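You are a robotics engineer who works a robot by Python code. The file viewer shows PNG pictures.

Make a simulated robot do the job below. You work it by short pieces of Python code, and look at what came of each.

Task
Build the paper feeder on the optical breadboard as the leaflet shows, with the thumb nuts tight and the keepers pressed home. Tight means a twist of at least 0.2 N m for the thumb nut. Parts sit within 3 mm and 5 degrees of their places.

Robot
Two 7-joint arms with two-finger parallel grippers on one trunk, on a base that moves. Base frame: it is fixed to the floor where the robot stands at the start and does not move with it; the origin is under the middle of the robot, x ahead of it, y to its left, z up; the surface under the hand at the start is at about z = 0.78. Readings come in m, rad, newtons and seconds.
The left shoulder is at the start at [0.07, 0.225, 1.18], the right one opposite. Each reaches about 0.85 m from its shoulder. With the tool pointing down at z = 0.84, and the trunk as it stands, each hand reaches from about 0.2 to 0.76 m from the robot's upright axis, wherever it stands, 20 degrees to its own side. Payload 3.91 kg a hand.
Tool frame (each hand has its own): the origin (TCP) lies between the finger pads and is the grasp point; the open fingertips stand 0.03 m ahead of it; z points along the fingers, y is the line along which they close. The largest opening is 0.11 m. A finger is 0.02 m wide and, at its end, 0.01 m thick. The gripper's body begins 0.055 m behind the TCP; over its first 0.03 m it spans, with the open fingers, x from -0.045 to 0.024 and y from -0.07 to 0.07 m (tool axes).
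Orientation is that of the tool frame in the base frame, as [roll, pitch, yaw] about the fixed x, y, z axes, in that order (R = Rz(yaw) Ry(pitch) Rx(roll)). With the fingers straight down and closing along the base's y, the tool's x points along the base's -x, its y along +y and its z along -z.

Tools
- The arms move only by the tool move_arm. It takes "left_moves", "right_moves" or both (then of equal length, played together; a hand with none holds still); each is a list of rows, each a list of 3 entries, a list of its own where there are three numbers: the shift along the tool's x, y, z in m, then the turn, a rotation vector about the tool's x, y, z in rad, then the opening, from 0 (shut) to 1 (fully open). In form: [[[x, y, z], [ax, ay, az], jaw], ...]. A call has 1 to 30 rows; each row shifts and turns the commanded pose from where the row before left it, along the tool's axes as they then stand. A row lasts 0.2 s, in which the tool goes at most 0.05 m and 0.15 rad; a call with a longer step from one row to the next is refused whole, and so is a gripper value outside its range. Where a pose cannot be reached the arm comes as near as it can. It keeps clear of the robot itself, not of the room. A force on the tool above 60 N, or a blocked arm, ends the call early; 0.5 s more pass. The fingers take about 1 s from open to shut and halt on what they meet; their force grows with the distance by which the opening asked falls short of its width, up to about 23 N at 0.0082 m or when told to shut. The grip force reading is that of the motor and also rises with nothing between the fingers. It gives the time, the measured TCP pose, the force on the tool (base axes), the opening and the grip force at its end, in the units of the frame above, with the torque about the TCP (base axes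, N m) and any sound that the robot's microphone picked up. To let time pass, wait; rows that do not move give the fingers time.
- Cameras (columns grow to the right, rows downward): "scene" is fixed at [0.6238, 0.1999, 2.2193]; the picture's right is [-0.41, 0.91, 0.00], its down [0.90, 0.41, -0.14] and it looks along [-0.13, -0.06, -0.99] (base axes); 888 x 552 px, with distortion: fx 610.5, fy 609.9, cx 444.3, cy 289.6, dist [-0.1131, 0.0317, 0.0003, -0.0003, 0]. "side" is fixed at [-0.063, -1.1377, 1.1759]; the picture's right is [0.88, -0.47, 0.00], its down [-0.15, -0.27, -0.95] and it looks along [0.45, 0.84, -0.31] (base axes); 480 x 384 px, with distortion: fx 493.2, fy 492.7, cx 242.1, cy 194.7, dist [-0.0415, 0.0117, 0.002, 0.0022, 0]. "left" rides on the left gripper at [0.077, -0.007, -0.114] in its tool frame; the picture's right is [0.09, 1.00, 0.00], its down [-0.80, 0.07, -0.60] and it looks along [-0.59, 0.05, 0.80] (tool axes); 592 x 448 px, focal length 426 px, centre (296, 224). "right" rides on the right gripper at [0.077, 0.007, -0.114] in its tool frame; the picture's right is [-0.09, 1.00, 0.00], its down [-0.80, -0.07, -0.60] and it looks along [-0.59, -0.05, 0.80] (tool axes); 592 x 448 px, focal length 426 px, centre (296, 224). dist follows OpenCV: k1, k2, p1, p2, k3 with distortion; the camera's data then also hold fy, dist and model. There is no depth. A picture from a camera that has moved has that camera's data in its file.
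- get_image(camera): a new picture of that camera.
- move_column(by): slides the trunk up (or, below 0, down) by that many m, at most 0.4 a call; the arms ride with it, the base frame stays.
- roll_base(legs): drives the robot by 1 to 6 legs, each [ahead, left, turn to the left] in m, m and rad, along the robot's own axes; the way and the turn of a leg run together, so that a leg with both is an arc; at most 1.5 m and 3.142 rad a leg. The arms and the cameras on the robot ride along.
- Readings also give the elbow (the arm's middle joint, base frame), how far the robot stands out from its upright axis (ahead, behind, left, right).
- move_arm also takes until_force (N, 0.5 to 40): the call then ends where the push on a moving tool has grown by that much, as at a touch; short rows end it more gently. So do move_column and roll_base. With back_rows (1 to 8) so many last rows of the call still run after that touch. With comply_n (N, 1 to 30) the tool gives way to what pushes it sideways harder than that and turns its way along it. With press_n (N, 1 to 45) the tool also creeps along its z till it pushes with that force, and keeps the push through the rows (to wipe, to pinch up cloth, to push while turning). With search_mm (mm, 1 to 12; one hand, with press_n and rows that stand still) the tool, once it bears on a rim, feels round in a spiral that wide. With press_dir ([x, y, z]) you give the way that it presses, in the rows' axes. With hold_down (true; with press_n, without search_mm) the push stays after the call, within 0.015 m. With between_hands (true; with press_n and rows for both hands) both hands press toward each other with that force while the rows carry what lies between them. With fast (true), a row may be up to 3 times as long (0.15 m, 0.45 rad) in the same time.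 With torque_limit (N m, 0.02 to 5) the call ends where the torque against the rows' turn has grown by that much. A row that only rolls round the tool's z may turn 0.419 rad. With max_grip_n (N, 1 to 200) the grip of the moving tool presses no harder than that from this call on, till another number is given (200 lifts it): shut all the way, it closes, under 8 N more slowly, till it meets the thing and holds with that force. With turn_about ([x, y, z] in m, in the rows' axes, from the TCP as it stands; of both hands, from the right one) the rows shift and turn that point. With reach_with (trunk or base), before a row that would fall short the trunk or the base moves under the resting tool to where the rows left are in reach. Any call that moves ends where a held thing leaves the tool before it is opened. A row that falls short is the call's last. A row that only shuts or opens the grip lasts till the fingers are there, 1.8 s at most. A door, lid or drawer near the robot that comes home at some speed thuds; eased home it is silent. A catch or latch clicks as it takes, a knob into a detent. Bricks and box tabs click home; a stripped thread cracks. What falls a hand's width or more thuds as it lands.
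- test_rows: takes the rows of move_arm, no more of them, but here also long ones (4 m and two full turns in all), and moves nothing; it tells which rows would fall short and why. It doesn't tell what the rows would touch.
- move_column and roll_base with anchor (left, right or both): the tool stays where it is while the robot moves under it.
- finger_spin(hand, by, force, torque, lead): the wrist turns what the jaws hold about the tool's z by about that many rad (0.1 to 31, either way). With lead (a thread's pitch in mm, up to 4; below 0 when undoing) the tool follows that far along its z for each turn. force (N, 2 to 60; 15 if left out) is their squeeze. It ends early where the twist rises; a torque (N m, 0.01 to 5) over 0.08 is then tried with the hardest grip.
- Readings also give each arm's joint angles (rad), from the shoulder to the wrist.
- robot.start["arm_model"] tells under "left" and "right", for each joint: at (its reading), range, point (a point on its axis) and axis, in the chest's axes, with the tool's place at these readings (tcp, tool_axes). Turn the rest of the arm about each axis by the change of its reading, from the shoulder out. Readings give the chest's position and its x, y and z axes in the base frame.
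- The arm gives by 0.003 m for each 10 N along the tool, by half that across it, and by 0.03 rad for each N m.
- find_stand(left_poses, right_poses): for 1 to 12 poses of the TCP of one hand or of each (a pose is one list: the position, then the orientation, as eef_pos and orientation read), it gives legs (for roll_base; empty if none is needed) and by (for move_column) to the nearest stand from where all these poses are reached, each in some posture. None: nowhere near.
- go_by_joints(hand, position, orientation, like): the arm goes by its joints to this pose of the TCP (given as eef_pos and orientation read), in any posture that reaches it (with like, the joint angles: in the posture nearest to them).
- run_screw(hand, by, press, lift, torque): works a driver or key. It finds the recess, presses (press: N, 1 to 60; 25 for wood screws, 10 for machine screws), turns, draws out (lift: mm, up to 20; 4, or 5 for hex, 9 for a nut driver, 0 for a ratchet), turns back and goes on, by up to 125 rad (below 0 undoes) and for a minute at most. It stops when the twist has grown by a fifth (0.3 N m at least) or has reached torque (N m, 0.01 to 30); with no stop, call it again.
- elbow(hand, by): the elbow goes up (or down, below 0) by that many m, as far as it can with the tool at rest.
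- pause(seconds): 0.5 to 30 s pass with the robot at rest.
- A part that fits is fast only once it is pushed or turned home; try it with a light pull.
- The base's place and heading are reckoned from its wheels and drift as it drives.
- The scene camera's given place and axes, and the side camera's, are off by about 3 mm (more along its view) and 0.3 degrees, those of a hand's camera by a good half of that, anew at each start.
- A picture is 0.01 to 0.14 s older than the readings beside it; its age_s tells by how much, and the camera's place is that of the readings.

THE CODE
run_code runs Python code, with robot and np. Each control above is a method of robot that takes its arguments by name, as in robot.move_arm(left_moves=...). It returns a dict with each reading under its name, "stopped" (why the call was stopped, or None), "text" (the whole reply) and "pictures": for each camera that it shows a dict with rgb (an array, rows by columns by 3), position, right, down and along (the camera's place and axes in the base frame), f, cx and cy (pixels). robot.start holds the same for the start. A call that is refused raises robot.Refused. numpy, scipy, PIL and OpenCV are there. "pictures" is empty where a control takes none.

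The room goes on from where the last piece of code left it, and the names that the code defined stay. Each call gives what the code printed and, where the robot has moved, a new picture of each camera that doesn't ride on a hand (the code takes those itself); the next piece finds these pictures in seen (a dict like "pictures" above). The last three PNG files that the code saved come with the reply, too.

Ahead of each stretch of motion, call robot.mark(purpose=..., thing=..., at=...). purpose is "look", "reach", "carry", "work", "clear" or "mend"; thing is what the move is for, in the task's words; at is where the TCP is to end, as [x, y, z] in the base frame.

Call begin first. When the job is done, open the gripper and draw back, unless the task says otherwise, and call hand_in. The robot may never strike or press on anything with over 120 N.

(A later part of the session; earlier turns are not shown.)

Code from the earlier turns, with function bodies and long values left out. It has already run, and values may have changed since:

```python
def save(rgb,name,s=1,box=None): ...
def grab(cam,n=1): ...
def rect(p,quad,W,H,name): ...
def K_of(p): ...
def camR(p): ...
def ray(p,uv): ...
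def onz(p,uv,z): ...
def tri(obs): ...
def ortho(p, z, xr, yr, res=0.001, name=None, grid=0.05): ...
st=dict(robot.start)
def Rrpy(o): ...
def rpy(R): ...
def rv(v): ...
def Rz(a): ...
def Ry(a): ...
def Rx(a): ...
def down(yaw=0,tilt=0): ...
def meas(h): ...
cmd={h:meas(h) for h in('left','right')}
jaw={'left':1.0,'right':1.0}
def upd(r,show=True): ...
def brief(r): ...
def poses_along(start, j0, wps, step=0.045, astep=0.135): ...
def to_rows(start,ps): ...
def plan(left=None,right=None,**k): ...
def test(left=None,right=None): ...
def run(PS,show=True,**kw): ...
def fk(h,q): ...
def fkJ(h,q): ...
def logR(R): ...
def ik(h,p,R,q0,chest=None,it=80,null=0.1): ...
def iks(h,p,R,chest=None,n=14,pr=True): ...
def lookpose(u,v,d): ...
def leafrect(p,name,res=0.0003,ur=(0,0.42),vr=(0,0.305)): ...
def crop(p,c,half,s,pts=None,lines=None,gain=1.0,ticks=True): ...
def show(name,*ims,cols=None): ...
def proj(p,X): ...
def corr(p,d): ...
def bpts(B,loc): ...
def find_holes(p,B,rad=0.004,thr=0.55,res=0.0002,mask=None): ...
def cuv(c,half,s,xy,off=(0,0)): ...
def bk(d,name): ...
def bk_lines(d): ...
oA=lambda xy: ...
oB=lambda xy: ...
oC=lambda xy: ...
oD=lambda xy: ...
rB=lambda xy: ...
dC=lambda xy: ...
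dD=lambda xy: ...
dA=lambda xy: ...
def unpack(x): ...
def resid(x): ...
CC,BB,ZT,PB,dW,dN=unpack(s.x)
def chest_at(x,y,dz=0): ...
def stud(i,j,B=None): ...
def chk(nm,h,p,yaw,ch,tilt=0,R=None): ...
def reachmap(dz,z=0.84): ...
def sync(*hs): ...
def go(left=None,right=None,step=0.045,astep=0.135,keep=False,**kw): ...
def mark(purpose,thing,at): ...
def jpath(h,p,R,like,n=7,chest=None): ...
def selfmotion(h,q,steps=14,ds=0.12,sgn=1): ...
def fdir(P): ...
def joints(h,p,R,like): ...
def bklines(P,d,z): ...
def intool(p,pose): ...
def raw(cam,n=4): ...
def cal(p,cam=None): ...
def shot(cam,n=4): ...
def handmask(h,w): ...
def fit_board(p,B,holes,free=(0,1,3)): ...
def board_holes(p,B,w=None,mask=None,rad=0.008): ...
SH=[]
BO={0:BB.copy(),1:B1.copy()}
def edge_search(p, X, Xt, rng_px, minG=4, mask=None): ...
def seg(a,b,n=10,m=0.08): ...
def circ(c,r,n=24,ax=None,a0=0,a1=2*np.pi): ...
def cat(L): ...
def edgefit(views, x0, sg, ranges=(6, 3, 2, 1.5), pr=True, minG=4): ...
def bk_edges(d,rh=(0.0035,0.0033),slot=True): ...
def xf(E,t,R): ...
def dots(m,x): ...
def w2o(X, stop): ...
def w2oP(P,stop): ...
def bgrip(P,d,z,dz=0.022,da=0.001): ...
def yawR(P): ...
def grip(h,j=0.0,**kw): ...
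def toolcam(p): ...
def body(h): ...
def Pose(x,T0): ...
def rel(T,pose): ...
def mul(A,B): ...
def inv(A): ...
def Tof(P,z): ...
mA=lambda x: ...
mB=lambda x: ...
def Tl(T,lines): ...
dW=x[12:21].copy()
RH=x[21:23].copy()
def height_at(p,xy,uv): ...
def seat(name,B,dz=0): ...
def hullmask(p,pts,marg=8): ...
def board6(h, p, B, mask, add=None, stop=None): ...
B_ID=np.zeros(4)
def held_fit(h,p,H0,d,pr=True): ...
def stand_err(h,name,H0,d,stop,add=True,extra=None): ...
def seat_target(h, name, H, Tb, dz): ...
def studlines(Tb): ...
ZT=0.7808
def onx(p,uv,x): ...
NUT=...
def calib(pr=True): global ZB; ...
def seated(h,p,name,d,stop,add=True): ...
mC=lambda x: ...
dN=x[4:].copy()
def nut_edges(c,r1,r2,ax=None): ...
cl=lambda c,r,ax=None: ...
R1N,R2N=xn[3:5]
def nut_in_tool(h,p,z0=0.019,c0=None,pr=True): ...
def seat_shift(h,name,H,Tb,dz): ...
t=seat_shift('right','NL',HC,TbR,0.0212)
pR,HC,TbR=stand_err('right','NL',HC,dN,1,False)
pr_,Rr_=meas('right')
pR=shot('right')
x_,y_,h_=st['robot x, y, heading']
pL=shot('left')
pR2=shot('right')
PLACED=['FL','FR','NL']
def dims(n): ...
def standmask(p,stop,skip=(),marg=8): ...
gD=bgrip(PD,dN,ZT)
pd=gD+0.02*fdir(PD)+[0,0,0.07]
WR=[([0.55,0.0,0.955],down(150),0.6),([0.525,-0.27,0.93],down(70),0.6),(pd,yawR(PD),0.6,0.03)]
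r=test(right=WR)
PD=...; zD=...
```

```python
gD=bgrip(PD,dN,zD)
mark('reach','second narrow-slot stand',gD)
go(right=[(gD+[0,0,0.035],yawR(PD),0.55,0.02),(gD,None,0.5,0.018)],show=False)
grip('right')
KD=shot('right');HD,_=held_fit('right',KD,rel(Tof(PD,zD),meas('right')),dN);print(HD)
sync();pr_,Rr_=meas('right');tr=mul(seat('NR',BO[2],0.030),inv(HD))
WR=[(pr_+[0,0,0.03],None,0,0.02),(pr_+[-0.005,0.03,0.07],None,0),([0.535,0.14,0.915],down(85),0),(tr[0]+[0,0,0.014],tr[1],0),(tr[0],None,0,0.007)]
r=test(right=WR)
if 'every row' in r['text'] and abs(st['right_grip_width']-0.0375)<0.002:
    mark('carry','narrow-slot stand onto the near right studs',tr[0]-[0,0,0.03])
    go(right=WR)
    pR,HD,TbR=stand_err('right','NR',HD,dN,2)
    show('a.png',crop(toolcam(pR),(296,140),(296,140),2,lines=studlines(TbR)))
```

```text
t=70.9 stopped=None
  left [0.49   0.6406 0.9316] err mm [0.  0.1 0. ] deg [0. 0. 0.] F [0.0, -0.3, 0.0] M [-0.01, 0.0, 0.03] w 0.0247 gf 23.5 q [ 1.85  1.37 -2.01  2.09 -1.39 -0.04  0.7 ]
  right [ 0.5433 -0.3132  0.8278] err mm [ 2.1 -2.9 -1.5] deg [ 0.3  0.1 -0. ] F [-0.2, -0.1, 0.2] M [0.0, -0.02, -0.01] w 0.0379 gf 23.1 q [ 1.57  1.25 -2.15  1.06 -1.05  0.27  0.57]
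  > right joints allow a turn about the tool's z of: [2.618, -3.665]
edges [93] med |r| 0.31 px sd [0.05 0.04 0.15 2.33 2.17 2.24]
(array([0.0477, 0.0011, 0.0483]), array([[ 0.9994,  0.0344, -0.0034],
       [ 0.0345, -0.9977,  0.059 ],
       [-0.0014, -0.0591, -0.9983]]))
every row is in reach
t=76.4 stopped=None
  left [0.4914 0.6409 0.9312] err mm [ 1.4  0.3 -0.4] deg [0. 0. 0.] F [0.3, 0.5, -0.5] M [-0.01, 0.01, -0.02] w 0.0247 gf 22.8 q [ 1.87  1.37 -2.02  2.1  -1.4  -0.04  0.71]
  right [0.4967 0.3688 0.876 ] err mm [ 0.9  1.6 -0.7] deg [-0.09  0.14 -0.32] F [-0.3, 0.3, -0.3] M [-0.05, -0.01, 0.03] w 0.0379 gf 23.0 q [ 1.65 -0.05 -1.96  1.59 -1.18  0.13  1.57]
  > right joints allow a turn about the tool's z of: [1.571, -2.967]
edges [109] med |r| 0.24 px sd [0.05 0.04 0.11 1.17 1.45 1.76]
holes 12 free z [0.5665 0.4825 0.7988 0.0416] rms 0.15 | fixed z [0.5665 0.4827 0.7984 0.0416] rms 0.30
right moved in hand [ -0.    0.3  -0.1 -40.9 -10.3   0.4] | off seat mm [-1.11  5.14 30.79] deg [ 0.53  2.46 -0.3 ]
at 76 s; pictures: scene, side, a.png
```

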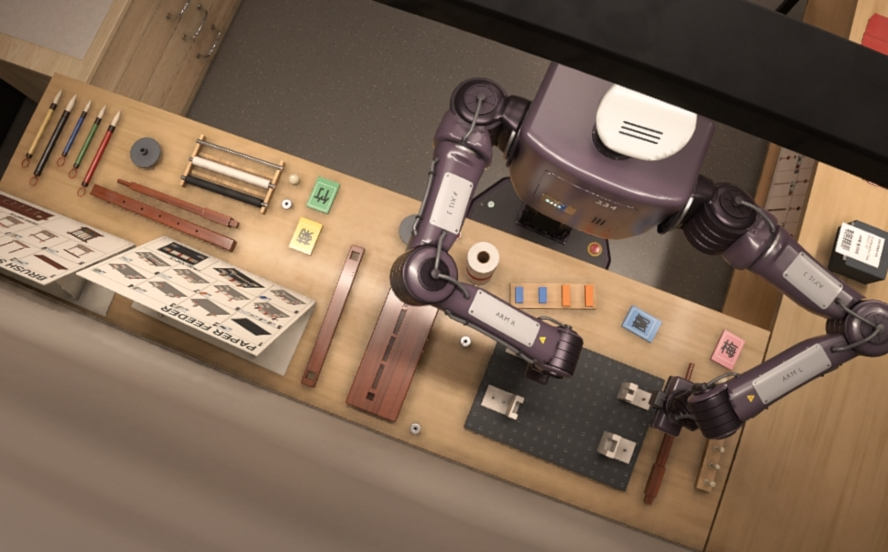

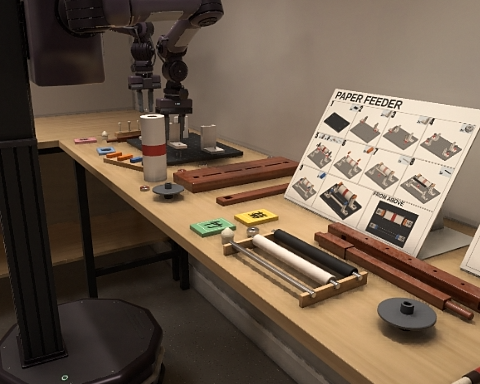

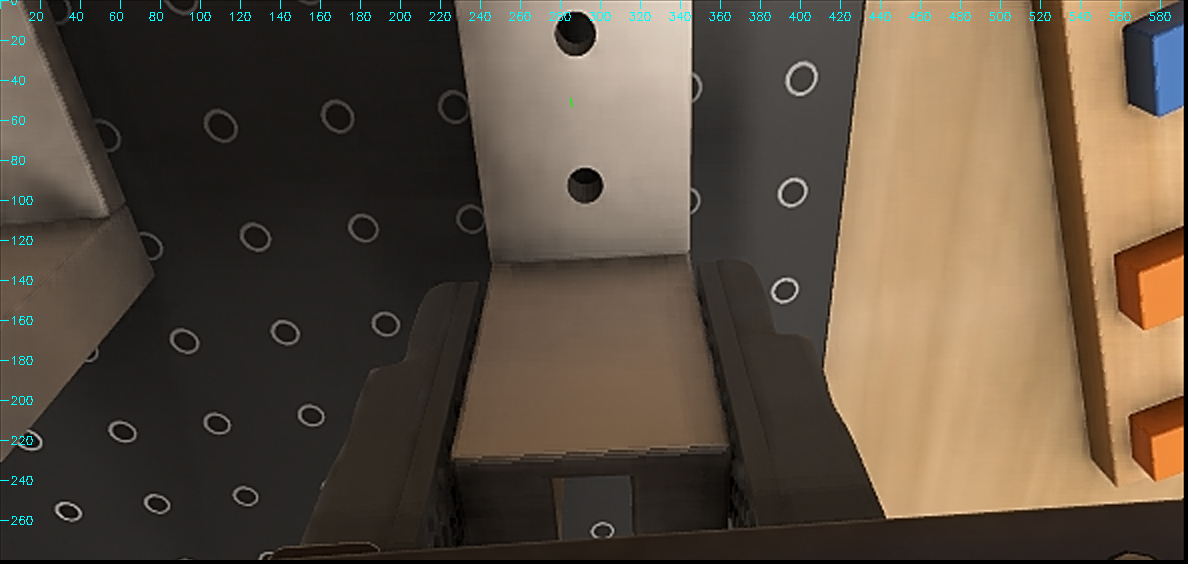

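```python
print(HD)
HD2,_=held_fit('right',pR,(HD[0],np.diag([1.,-1,-1])),dN);print(HD2)
show('a.png',crop(toolcam(pR),(296,140),(110,140),3.6,lines=Tl(HD2,bk_lines(dN)),gain=1.5),crop(toolcam(KD),(296,140),(110,140),3.6,lines=Tl(HD2,bk_lines(dN)),gain=1.3))
```

```text
(array([0.0477, 0.0015, 0.0482]), array([[ 0.9994,  0.0351,  0.0068],
       [ 0.035 , -0.9992,  0.0181],
       [ 0.0075, -0.0179, -0.9998]]))
edges [117] med |r| 0.25 px sd [0.05 0.04 0.12 1.4  1.56 1.74]
(array([0.0476, 0.0015, 0.0485]), array([[ 0.9995,  0.0315,  0.0031],
       [ 0.0315, -0.9995,  0.0026],
       [ 0.0032, -0.0025, -1.    ]]))
at 76 s; pictures: a.png
```

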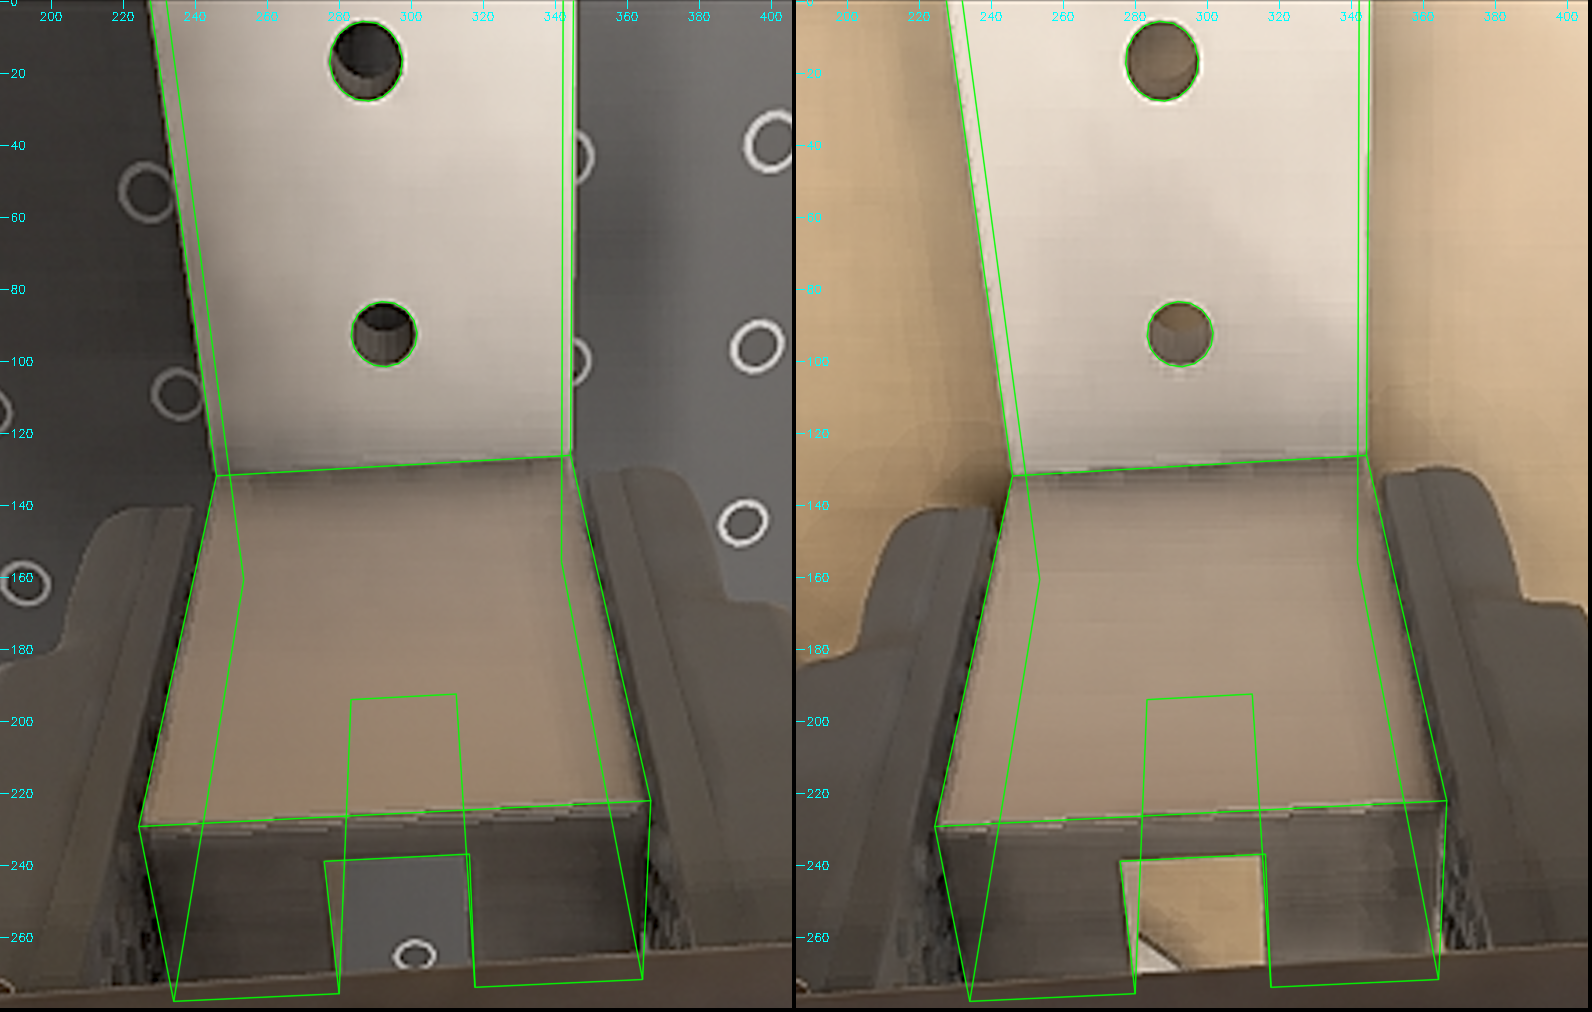

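```python
HD=HD2
tr=seat_target('right','NR',HD,TbR,0.0255)
m_=meas('right');half=(0.5*(m_[0]+tr[0]),m_[1]@rv(0.6*logR(m_[1].T@tr[1])))
go(right=[(*half,0),(*tr,0,0.005)])
pR,HD,TbR=stand_err('right','NR',HD,dN,2,False)
```

```text
t=77.5 stopped=None
  left [0.4914 0.641  0.9311] err mm [ 0.   0.1 -0.1] deg [-0.06 -0.    0.  ] F [-0.1, 0.0, 0.3] M [0.01, 0.02, 0.02] w 0.0247 gf 23.4 q [ 1.87  1.37 -2.02  2.1  -1.4  -0.04  0.71]
  right [0.4935 0.3662 0.8699] err mm [-1.7  2.5 -1. ] deg [ 0.17 -0.03  0.36] F [-0.2, 0.6, -0.7] M [0.0, -0.05, 0.01] w 0.0379 gf 23.1 q [ 1.66 -0.04 -1.97  1.64 -1.16  0.06  1.6 ]
  > right joints allow a turn about the tool's z of: [1.396, -2.967]
edges [118] med |r| 0.25 px sd [0.05 0.04 0.12 1.32 1.58 1.71]
holes 13 free z [0.5677 0.4834 0.7991 0.0407] rms 0.13 | fixed z [0.5679 0.4836 0.7984 0.0409] rms 0.47
right moved in hand [-0.  -0.  -0.   0.1 -1.1 -0.1] | off seat mm [ 0.15  0.69 24.92] deg [ 0.13 -0.03  0.38]
at 78 s; pictures: scene, side
```

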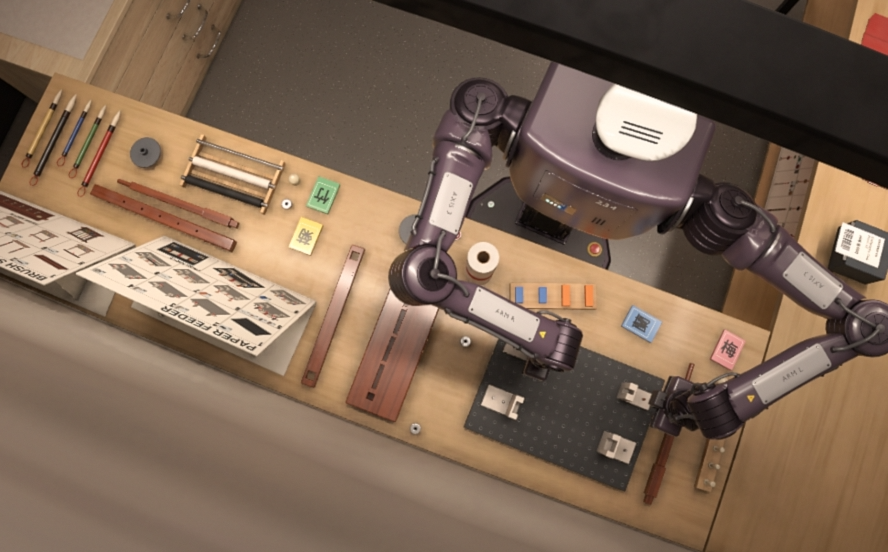

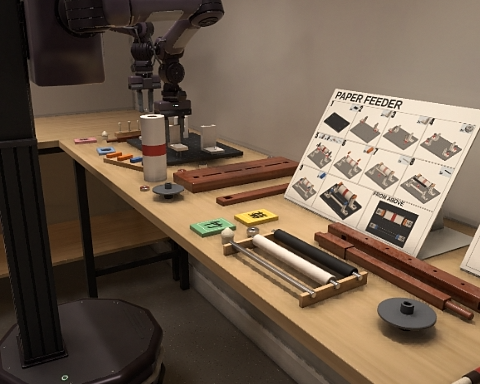

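```python
t=seat_shift('right','NR',HD,TbR,0.022)
go(right=[(t,None,0,0.004),(t-[0,0,0.024],None,0,0.004)],until_force=6)
pR,HD,TbR=stand_err('right','NR',HD,dN,2,False)
show('a.png',crop(toolcam(pR),(288,70),(100,70),4,lines=studlines(TbR),gain=1.5))
```

```text
t=79.7 stopped=stopped in row 7 (right hand): the force on the tool changed by as much as was asked; the commanded pose now lies on the row's line, as far along as the tool got
  left [0.4913 0.6411 0.9311] err mm [-0.1  0.1  0. ] deg [-0.    0.11  0.  ] F [0.3, 0.4, 0.4] M [0.02, -0.01, 0.0] w 0.0247 gf 23.2 q [ 1.87  1.37 -2.02  2.1  -1.4  -0.04  0.71]
  right [0.4938 0.3645 0.8468] err mm [ 0.4 -1.   3.8] deg [-0.38 -0.27  0.  ] F [-0.3, 2.4, -0.6] M [0.07, 0.04, -0.06] w 0.0378 gf 22.7 q [ 1.61 -0.06 -2.01  1.59 -1.14  0.02  1.58]
  > right joints allow a turn about the tool's z of: [1.571, -2.793]
  > stopped in row 7 (right hand): the force on the tool changed by as much as was asked; the commanded pose now lies on the row's line, as far along as the tool got
edges [113] med |r| 0.26 px sd [0.05 0.05 0.12 1.39 1.48 2.29]
holes 12 free z [0.5673 0.4828 0.7975 0.0391] rms 0.08 | fixed z [0.5669 0.4824 0.7984 0.039 ] rms 0.82
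right moved in hand [  0.3  -0.7  -0.4   3.6   2.8 -13.3] | off seat mm [ 0.7  -0.35  0.81] deg [-0.34 -0.33  1.08]
at 80 s; pictures: scene, side, a.png
```

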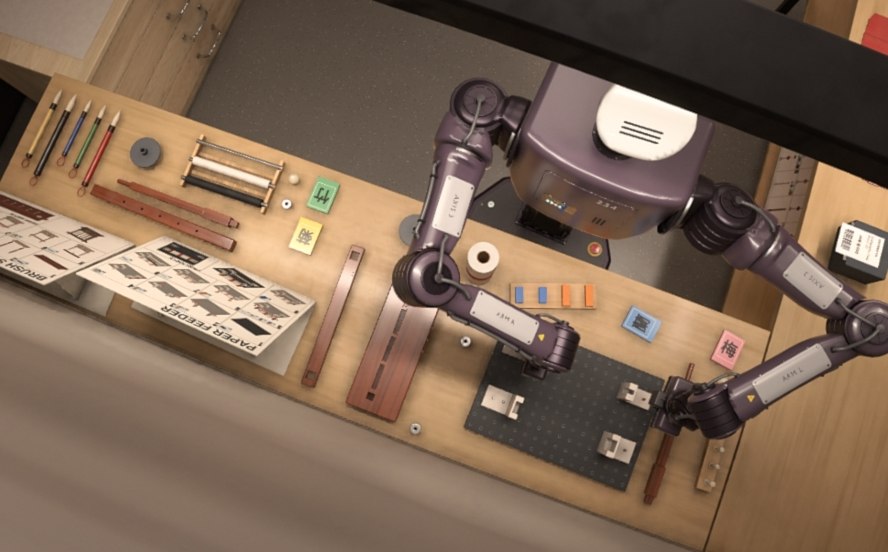

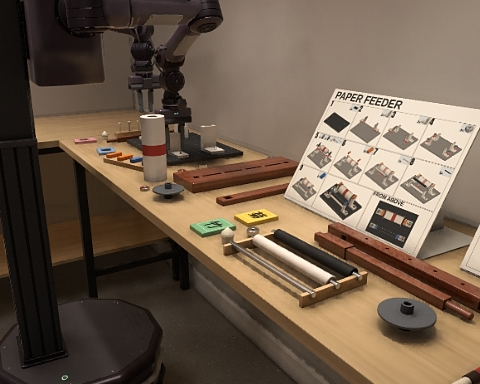

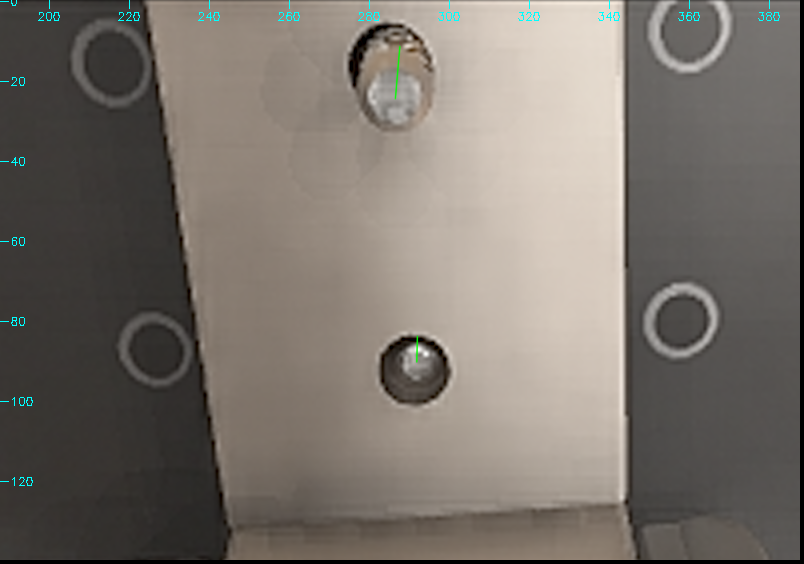

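```python
PLACED.append('NR');NH=0.0145
def studpos(name,B): return seat(name,B)[0]
pr_,Rr_=meas('right')
mark('clear','narrow-slot stand',pr_+[0,0,0.065])
grip('right',0.55)
HN=np.array([-0.001,0,0.0195])
n1=w2o(NUT['N1'],2)+[0.003,-0.003,0]
Rl=down(-88);tl=studpos('NL',BO[2])+[0,0,0.022+0.007+NH]-Rl@HN
WL=[(tl+[0,0,0.02],Rl,0,0.02),(tl,None,0,0.007)]
WR=[(pr_+[0,0,0.062],None,0.55,0.035),([0.53,0.15,0.925],down(90),0.5),([0.50,-0.08,0.92],None,0.45),(np.r_[n1[:2],0.885]+[0,0.01,0],None,0.42),(np.r_[n1[:2],ZT+0.0335+0.03],None,0.4,0.015)]
sync();r=test(left=WL,right=WR)
mark('carry','thumb nut onto the near left stud',tl)
go(left=WL,right=WR)
def stud_in_tool(h,name,stop,held=None,add=False):
    p=shot(h);tc=toolcam(p);sm=standmask(p,stop)
    hm=(lambda c:True) if held is None else hullmask(tc,np.vstack([circ(held,0.013)[0],circ(held+[0,0,NH],0.013)[0]]))
    Tb=board6(h,p,BO[stop],lambda c:sm(c) and hm(c),stop=stop if add else None)
    s=Tb[0]+Tb[1]@(studpos(name,B_ID)+[0,0,0.022]);print('stud tip in tool',np.round(s*1e3,2),'tilt deg',np.round(np.degrees(-Tb[1][:2,2]),2));return p,Tb,s
pL,TbL,sL=stud_in_tool('left','NL',2,HN,True);xn=nut_in_tool('left',pL,c0=HN)
KN=shot('right');c0=n1.copy();c0[2]=ZT+NH
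show('a.png',crop(toolcam(pL),(296,140),(200,140),2.4,lines=studlines(TbL),gain=1.3),crop(KN,(296,140),(200,140),2.4,pts=[c0]))
```

```text
t=80.5 stopped=None
  left [0.4914 0.6408 0.9312] err mm [ 0.  -0.2  0.1] deg [ 0.06  0.   -0.  ] F [-0.2, 0.3, -0.3] M [-0.02, -0.01, 0.0] w 0.0247 gf 22.9 q [ 1.87  1.37 -2.02  2.1  -1.4  -0.04  0.71]
  right [0.4942 0.3634 0.8455] err mm [ 0.4 -1.1 -1.3] deg [-0.01  0.12 -0.  ] F [-0.3, -0.9, -0.4] M [0.01, 0.0, 0.0] w 0.0607 gf 0.0 q [ 1.6  -0.05 -2.01  1.6  -1.14  0.02  1.58]
  > right joints allow a turn about the tool's z of: [1.571, -2.793]
every row is in reach
t=86.2 stopped=None
  left [0.481  0.6463 0.8597] err mm [-1.4  1.1 -1.7] deg [ 0.11  0.09 -0.21] F [0.1, -0.2, -0.5] M [0.0, -0.02, -0.02] w 0.0247 gf 23.0 q [ 1.66  1.33 -2.11  2.   -1.15 -0.16  0.65]
  right [ 0.4029 -0.3193  0.8428] err mm [-1.5 -0.2 -1.5] deg [ 0.11 -0.09 -0.01] F [0.2, -0.6, 0.4] M [0.0, -0.02, 0.02] w 0.0447 gf 0.0 q [ 1.75  1.76 -2.17  1.47 -1.14  0.01 -0.26]
  > left joints allow a turn about the tool's z of: [3.665, -2.269]
  > right joints allow a turn about the tool's z of: [3.316, -2.793]
holes 12 free z [0.5627 0.4854 0.7982 0.0397] rms 0.10 | fixed z [0.5626 0.4855 0.7984 0.0397] rms 0.19
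stud tip in tool [-4.15  1.35 40.87] tilt deg [ 0.   -0.02]
edges [57] med |r| 0.21 px sd [0.75 0.09 1.29 0.06 0.11]
nut in tool [-0.36 -0.16 18.48  4.43 11.38]
at 86 s; pictures: scene, side, a.png
```

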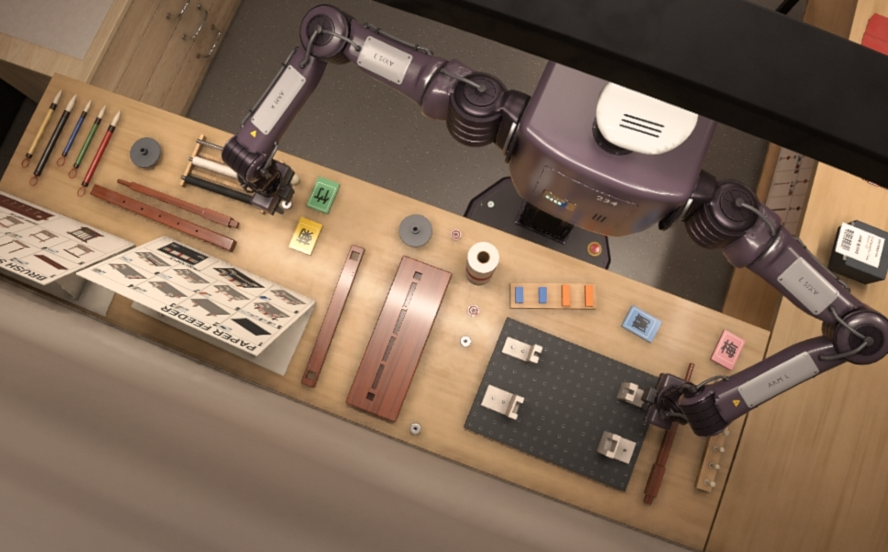

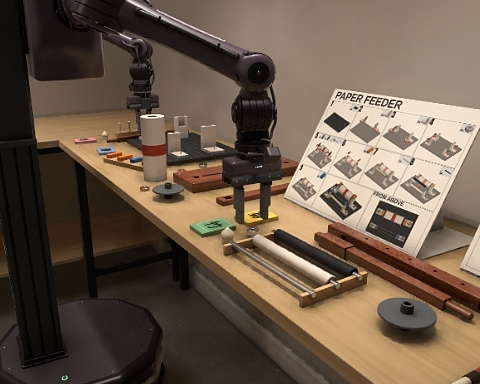

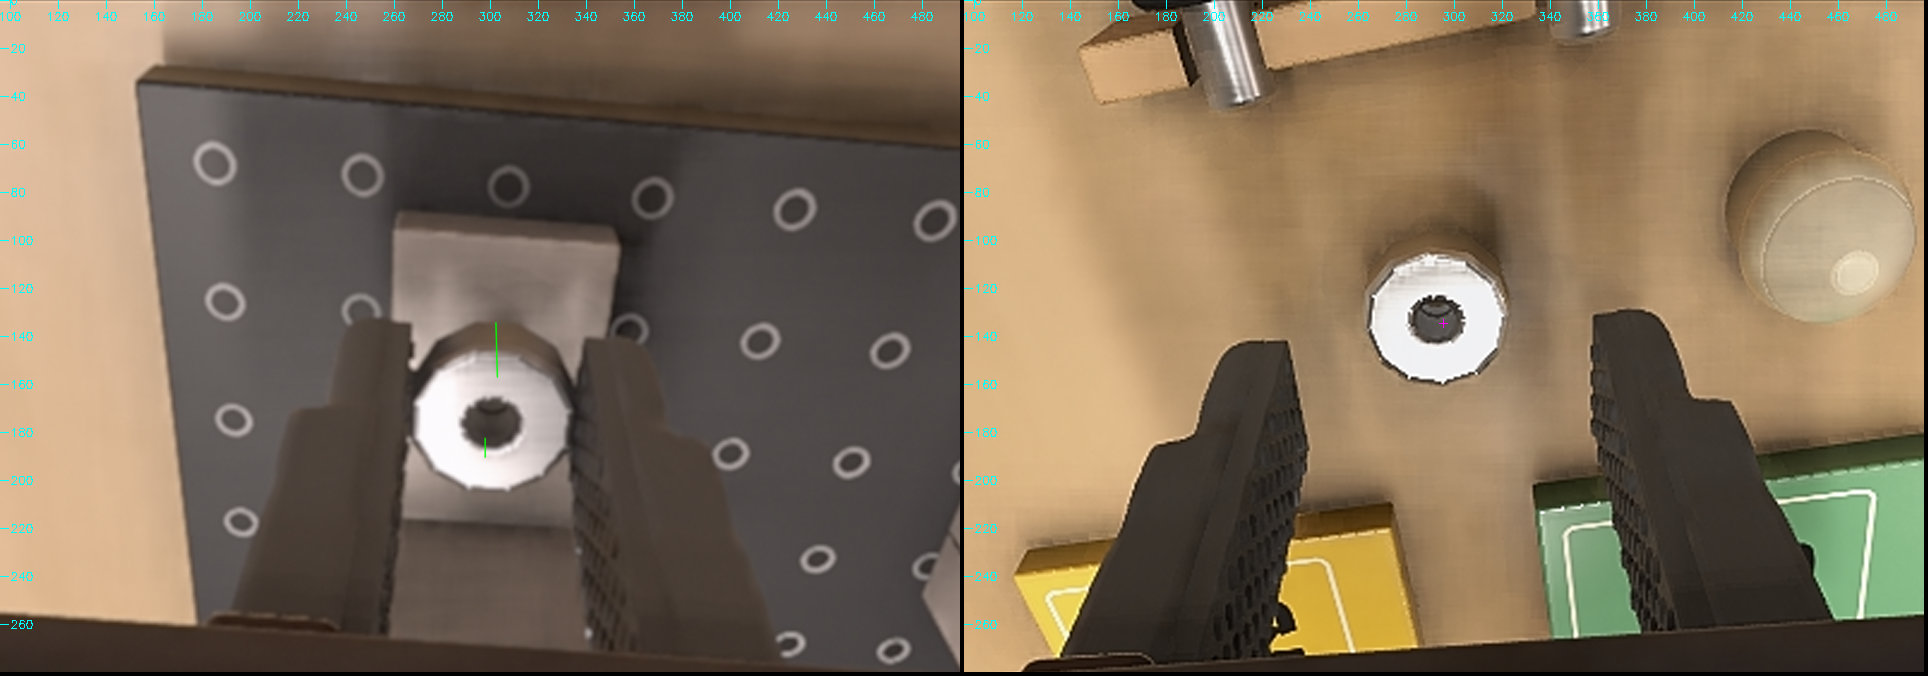

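```python
def rel_move(h,d,rot=(0,0,0),n=1,j=None):
    j=jaw[h] if j is None else j;j0=jaw[h]
    return [[[float(v)/n for v in d],[float(v)/n for v in rot],float(j0+(j-j0)*(i+1)/n)] for i in range(n)]
def mv(left=None,right=None,show=True,**kw):
    sync();k={}
    n=max(len(x) for x in(left,right) if x)
    for h,rows in(('left',left),('right',right)):
        if rows:
            rows=rows+[[[0,0,0],[0,0,0],rows[-1][2]]]*(n-len(rows));k[h+'_moves']=rows;jaw[h]=rows[-1][2];p,R=cmd[h]
            for s,a,_ in rows:p=p+R@np.array(s);R=R@rv(a)
            cmd[h]=(p,R)
    return upd(robot.move_arm(**k,**kw),show)
tc=toolcam(KN);c0=onz(tc,(292.5,133),0.0478)
xr=edgefit([(tc,lambda x:nut_edges(x[:3],x[3],x[4]),None)],np.r_[c0,R1N,R2N],[.003,.003,.0008,.001,.001],ranges=(3,2,1.5));print(xr*1e3)
HN=np.array([-0.0006,0,0.019])
d=sL-HN-[0,0,NH+0.002]
mv(left=rel_move('left',d,n=2),right=rel_move('right',[xr[0],xr[1],0.010],j=0.38)+rel_move('right',[0,0,xr[2]-0.019-0.010],n=2,j=0.34))
pL,TbL,sL=stud_in_tool('left','NL',2,HN)
KN2=shot('right');xr2=edgefit([(toolcam(KN2),lambda x:nut_edges(x[:3],x[3],x[4]),None)],np.r_[0,0,0.019,xr[3:]],[.003,.003,.003,.00005,.00005],ranges=(7,4,2,1.5));print(xr2*1e3)
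show('a.png',crop(toolcam(KN2),(292,165),(70,60),8,lines=[cl(xr2[:3],xr2[3]),cl(xr2[:3],xr2[4]),cl(xr2[:3]+[0,0,0.009],0.012),cl(xr2[:3]+[0,0,0.0145],0.003)],gain=1.2))
```

```text
edges [59] med |r| 0.30 px sd [0.36 0.06 0.79 0.06 0.07]
[ 2.6723 -1.1726 47.8027  4.5996 11.0299]
t=87.4 stopped=None
  left [0.4837 0.6432 0.8546] err mm [1.2 0.4 0.3] deg [0. 0. 0.] F [0.7, 0.4, -1.0] M [0.02, -0.02, 0.0] w 0.0247 gf 22.5 q [ 1.64  1.32 -2.09  1.99 -1.15 -0.16  0.66]
  right [ 0.4034 -0.3212  0.8151] err mm [-0.7  0.7  1.1] deg [ 0.17  0.18 -0.17] F [0.0, -0.4, 0.1] M [0.02, -0.01, -0.01] w 0.0376 gf 0.1 q [ 1.72  1.7  -2.26  1.43 -1.04  0.06 -0.24]
  > left joints allow a turn about the tool's z of: [3.665, -2.269]
  > right joints allow a turn about the tool's z of: [3.316, -2.793]
holes 12 free z [0.5644 0.4849 0.7986 0.0391] rms 0.09 | fixed z [0.5645 0.4849 0.7984 0.0391] rms 0.15
stud tip in tool [-0.42 -0.63 35.49] tilt deg [-0.   -0.02]
edges [58] med |r| 0.41 px sd [0.4  0.06 0.71 0.04 0.05]
[ 0.2283 -1.1141 19.6087  4.5875 11.033 ]
at 87 s; pictures: scene, side, a.png
```

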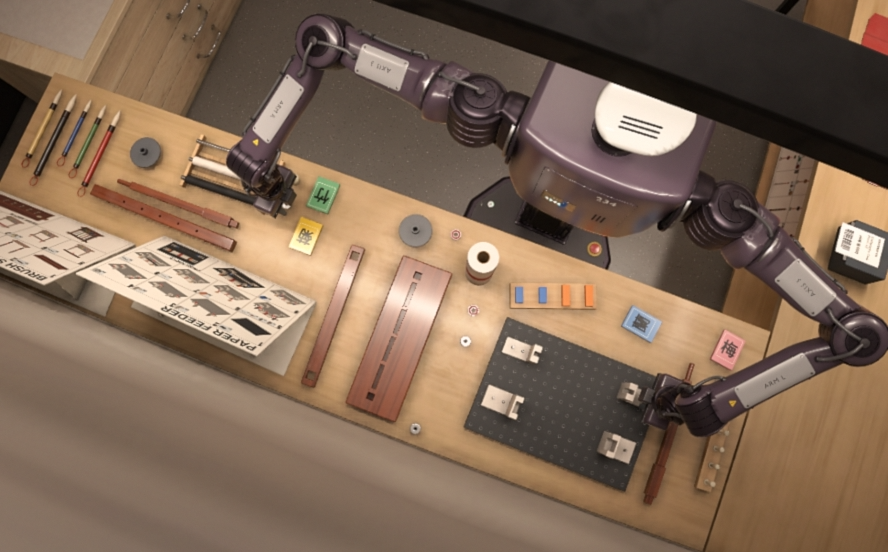

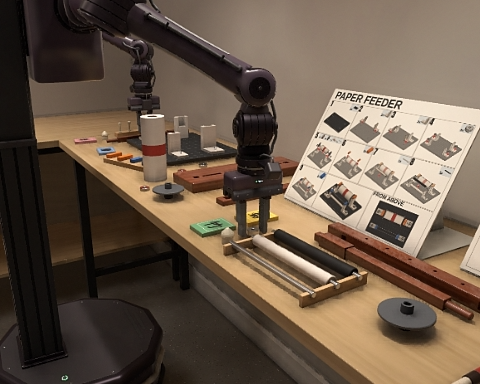

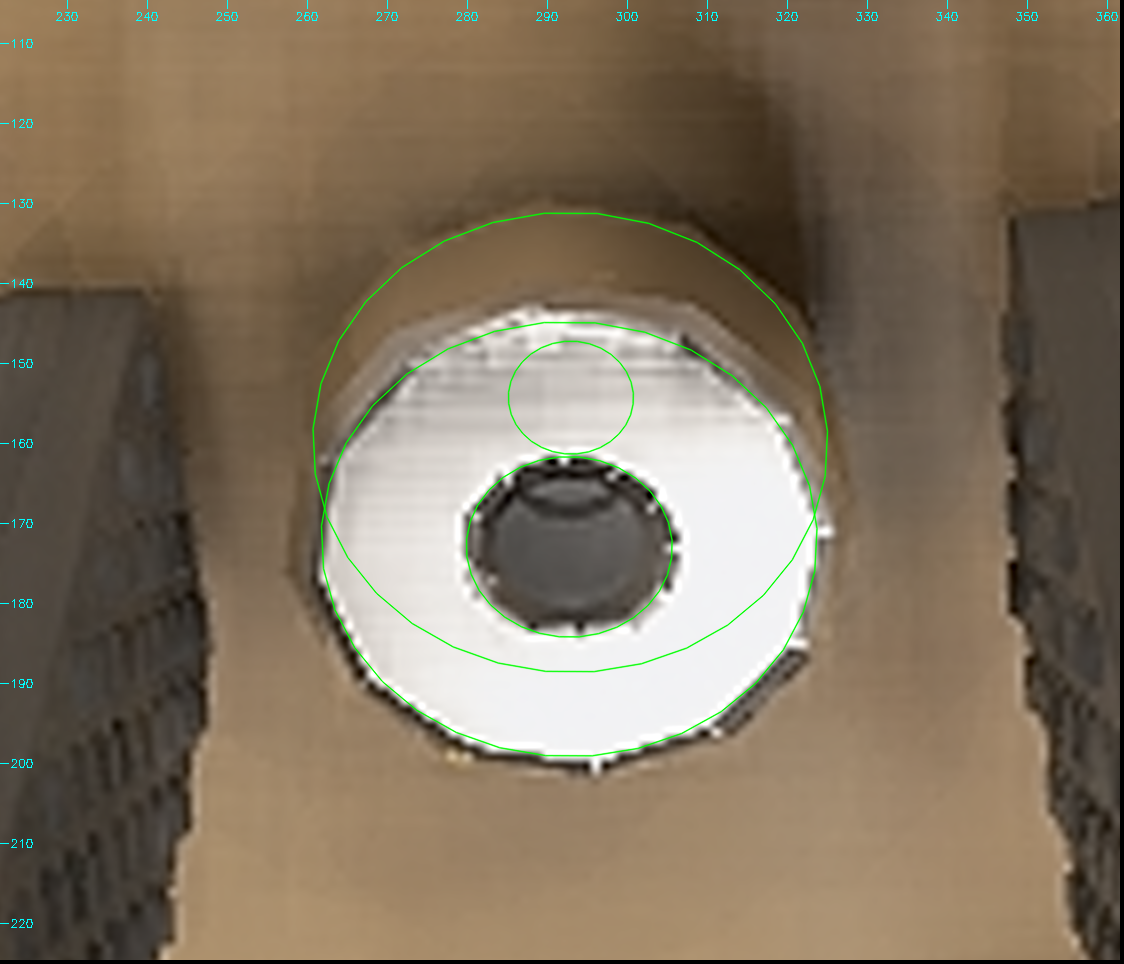

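```python
mark('reach','thumb nut',meas('right')[0])
grip('right')
mark('carry','thumb nut onto the near left stud',meas('left')[0]-[0,0,0.004])
mv(left=rel_move('left',[0.0002,-0.0004,0.002])+rel_move('left',[0,0,0.008],n=6),until_force=3)
pL,TbL,sL=stud_in_tool('left','NL',2,HN);xn=nut_in_tool('left',pL,c0=HN)
pR=shot('right');xr=edgefit([(toolcam(pR),lambda x:nut_edges(x[:3],x[3],x[4]),None)],np.r_[0,0,0.0196,xr[3:]],[.003,.003,.001,.00005,.00005],ranges=(7,4,2,1.5));print(xr*1e3)
show('a.png',crop(toolcam(pL),(300,165),(70,60),6,lines=studlines(TbL),gain=1.3),crop(toolcam(pR),(292,165),(70,60),6,gain=1.3))
```

```text
t=88.2 stopped=None
  left [0.4838 0.6433 0.8545] err mm [1.3 0.5 0.2] deg [-0.    0.11  0.  ] F [0.2, -0.3, -1.1] M [0.0, 0.0, -0.01] w 0.0247 gf 22.9 q [ 1.64  1.32 -2.09  1.99 -1.15 -0.16  0.66]
  right [ 0.4032 -0.321   0.8153] err mm [-0.9  0.9  1.3] deg [-0.23  0.   -0.11] F [-0.3, 0.7, 1.3] M [-0.03, -0.01, 0.0] w 0.0245 gf 22.6 q [ 1.72  1.71 -2.25  1.44 -1.03  0.05 -0.24]
  > right joints allow a turn about the tool's z of: [3.316, -2.793]
t=90.5 stopped=stopped in row 7 (left hand): the force on the tool changed by as much as was asked; the commanded pose now lies on the row's line, as far along as the tool got
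  left [0.4834 0.6422 0.8449] err mm [ 0.  -1.3  0.4] deg [-0.06 -0.    0.  ] F [-0.8, -1.9, -1.2] M [-0.05, 0.02, -0.02] w 0.0247 gf 22.4 q [ 1.62  1.31 -2.1   1.98 -1.12 -0.17  0.65]
  right [ 0.403  -0.3211  0.8153] err mm [-0.2 -0.1  0. ] deg [ 0.    0.06 -0.  ] F [-0.1, -0.2, 0.5] M [0.0, -0.02, -0.01] w 0.0245 gf 22.9 q [ 1.72  1.71 -2.25  1.44 -1.04  0.05 -0.24]
  > left joints allow a turn about the tool's z of: [3.665, -2.269]
  > stopped in row 7 (left hand): the force on the tool changed by as much as was asked; the commanded pose now lies on the row's line, as far along as the tool got
holes 11 free z [0.5641 0.4848 0.7982 0.0402] rms 0.09 | fixed z [0.564  0.4848 0.7984 0.0401] rms 0.20
stud tip in tool [-1.05  0.02 26.  ] tilt deg [0.1  0.05]
edges [58] med |r| 0.25 px sd [0.55 0.07 0.96 0.05 0.08]
nut in tool [-0.6  -0.18 18.97  4.45 11.34]
edges [59] med |r| 0.39 px sd [0.4  0.05 0.69 0.06 0.05]
[ 0.2232  0.1379 19.9114  4.6313 11.0093]
at 90 s; pictures: scene, side, a.png
```

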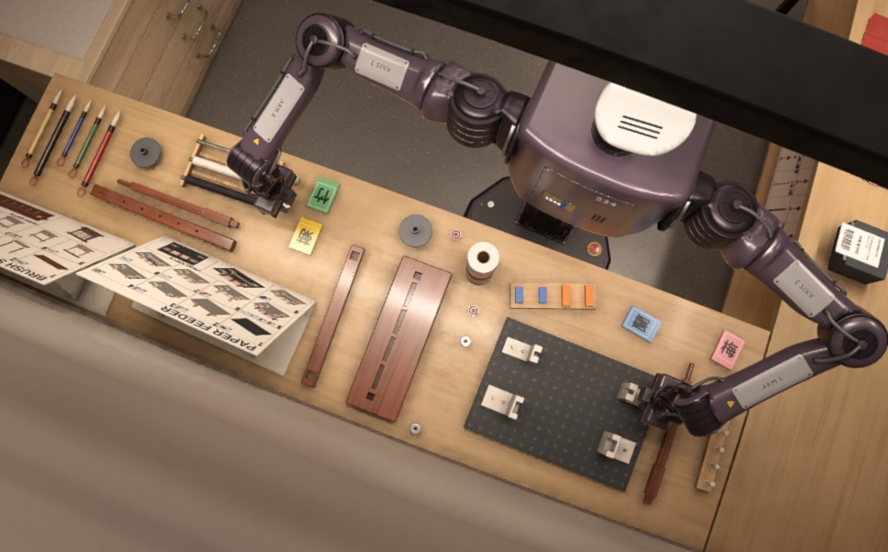

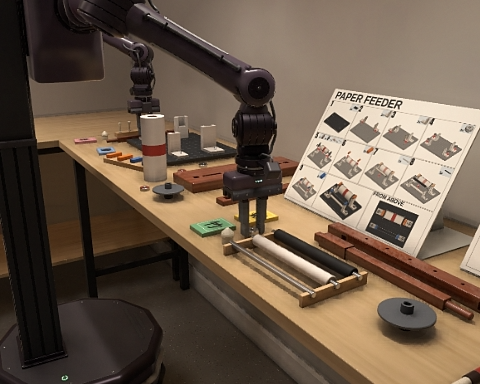

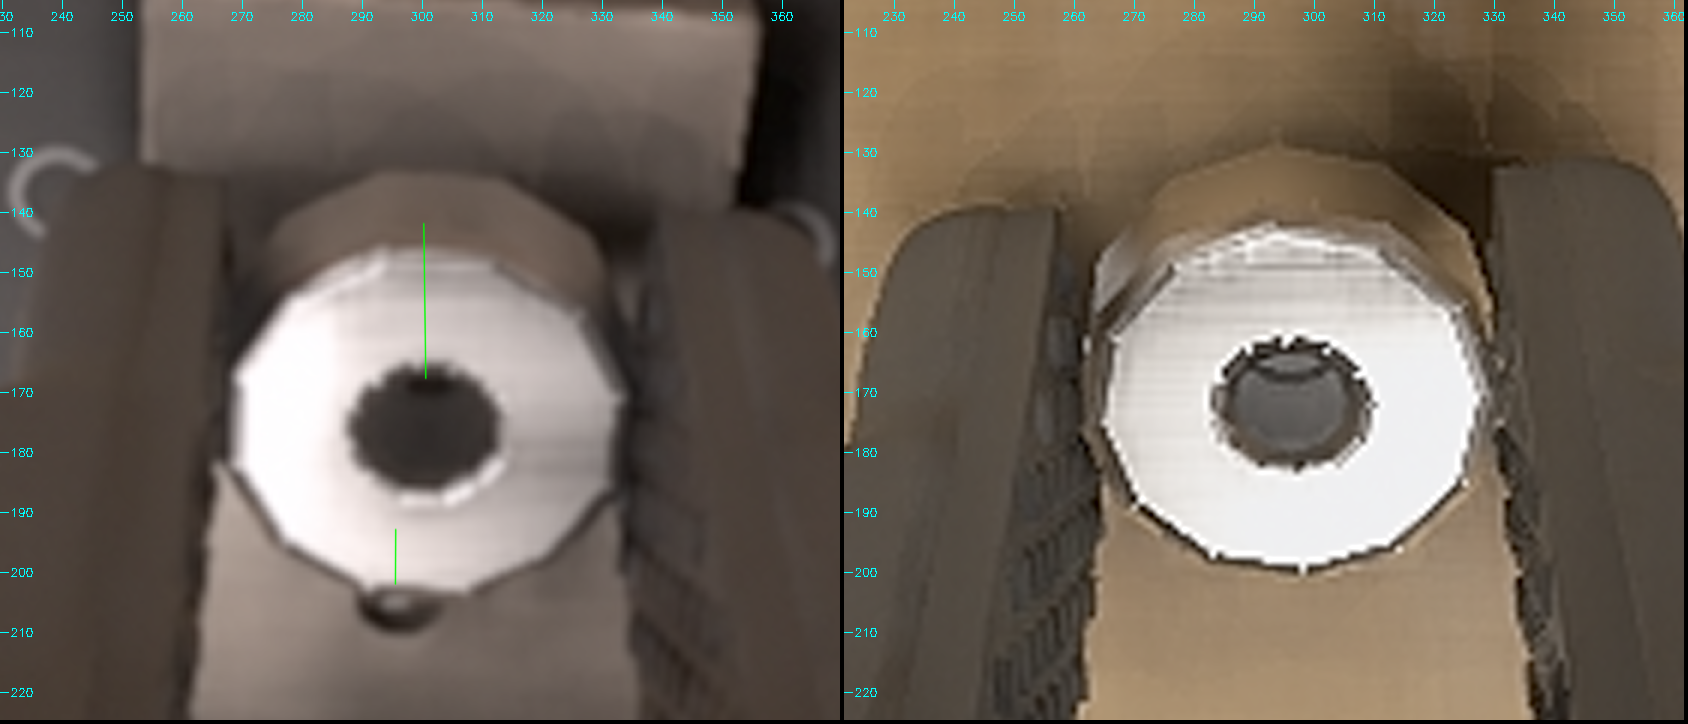

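```python
mark('work','thumb nut on the near left stud',meas('left')[0]-[0,0,0.004])
mv(left=rel_move('left',[-0.0002,0,0.0012],n=1)+rel_move('left',[0,0,0],n=3))
pL,TbL,sL=stud_in_tool('left','NL',2,HN)
```

```text
t=91.3 stopped=None
  left [0.4834 0.6422 0.8449] err mm [-0.   0.2  1.2] deg [ 0.06  0.   -0.  ] F [-1.7, -2.2, 0.6] M [-0.05, 0.04, 0.03] w 0.0247 gf 23.0 q [ 1.62  1.31 -2.1   1.97 -1.12 -0.17  0.65]
  right [ 0.403  -0.3213  0.8153] err mm [ 0.  -0.2  0. ] deg [-0.   -0.06  0.  ] F [-0.1, 0.4, 0.7] M [0.01, 0.03, 0.01] w 0.0245 gf 22.9 q [ 1.72  1.71 -2.25  1.44 -1.03  0.05 -0.24]
  > left joints allow a turn about the tool's z of: [3.665, -2.269]
holes 11 free z [0.5641 0.4848 0.7983 0.0401] rms 0.09 | fixed z [0.5641 0.4848 0.7984 0.0401] rms 0.16
stud tip in tool [-1.05  0.02 25.99] tilt deg [0.05 0.06]
at 91 s; pictures: scene, side
```

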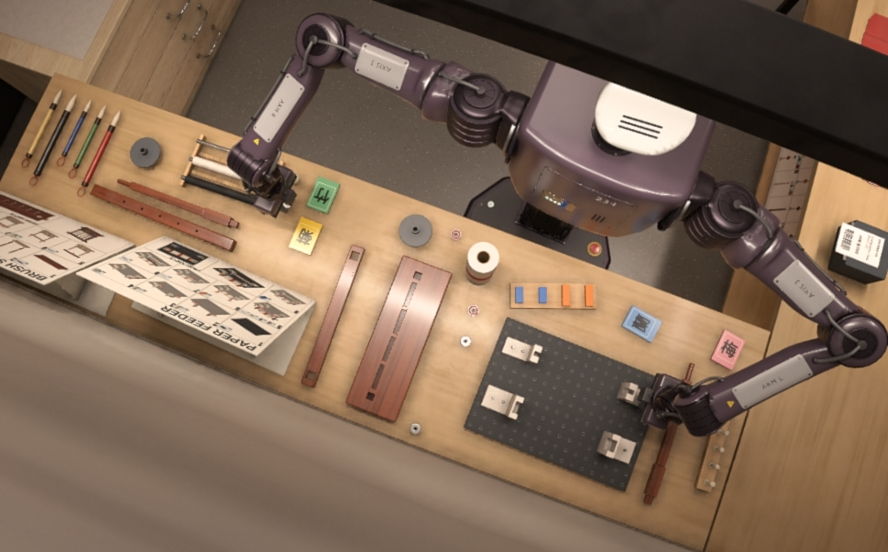

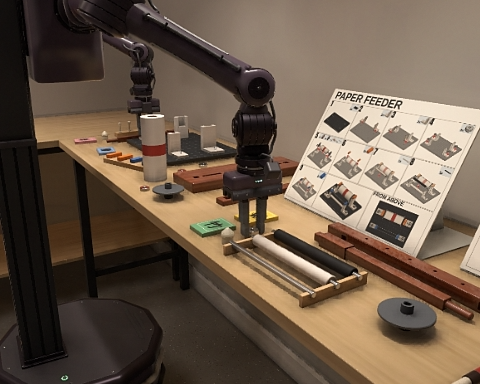

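```python
r=upd(robot.finger_spin(hand='left',by=6.3,lead=1.0,torque=0.32));jaw['left']=st['left_grip_width']/0.11
print([k for k in r if k not in robot.start])
pL,TbL,sL=stud_in_tool('left','NL',2,HN);xn=nut_in_tool('left',pL,c0=HN)
show('a.png',crop(toolcam(pL),(296,140),(200,140),3,lines=studlines(TbL),gain=1.3))
```

```text
t=108.6 stopped=None
  left [0.4826 0.6428 0.8452] err mm [-0.8  0.8  1.5] deg [  0.64   0.01 179.  ] F [-0.4, -0.6, 0.6] M [-0.01, -0.02, 0.0] w 0.039 gf 0.0 q [ 1.15  1.34 -1.55  1.96 -1.24 -0.23 -2.55]
  right [ 0.4032 -0.3211  0.8153] err mm [0.2 0.  0. ] deg [-0.   -0.06  0.  ] F [-0.8, -0.4, 0.1] M [0.02, 0.01, 0.02] w 0.0245 gf 23.4 q [ 1.72  1.71 -2.25  1.44 -1.04  0.04 -0.24]
  > fingers rolled: 6.301
  > strokes: 3
['left_mean force', 'right_mean force', 'fingers rolled', 'strokes']
holes 8 free z [0.5636 0.4827 0.7985 0.0392] rms 0.18 | fixed z [0.5636 0.4828 0.7984 0.0392] rms 0.20
stud tip in tool [-0.3   0.61 25.7 ] tilt deg [ 0.18 -0.3 ]
edges [60] med |r| 0.27 px sd [0.83 0.11 1.46 0.06 0.14]
nut in tool [ 0.33  0.53 18.94  3.62 12.14]
at 109 s; pictures: scene, side, a.png
```

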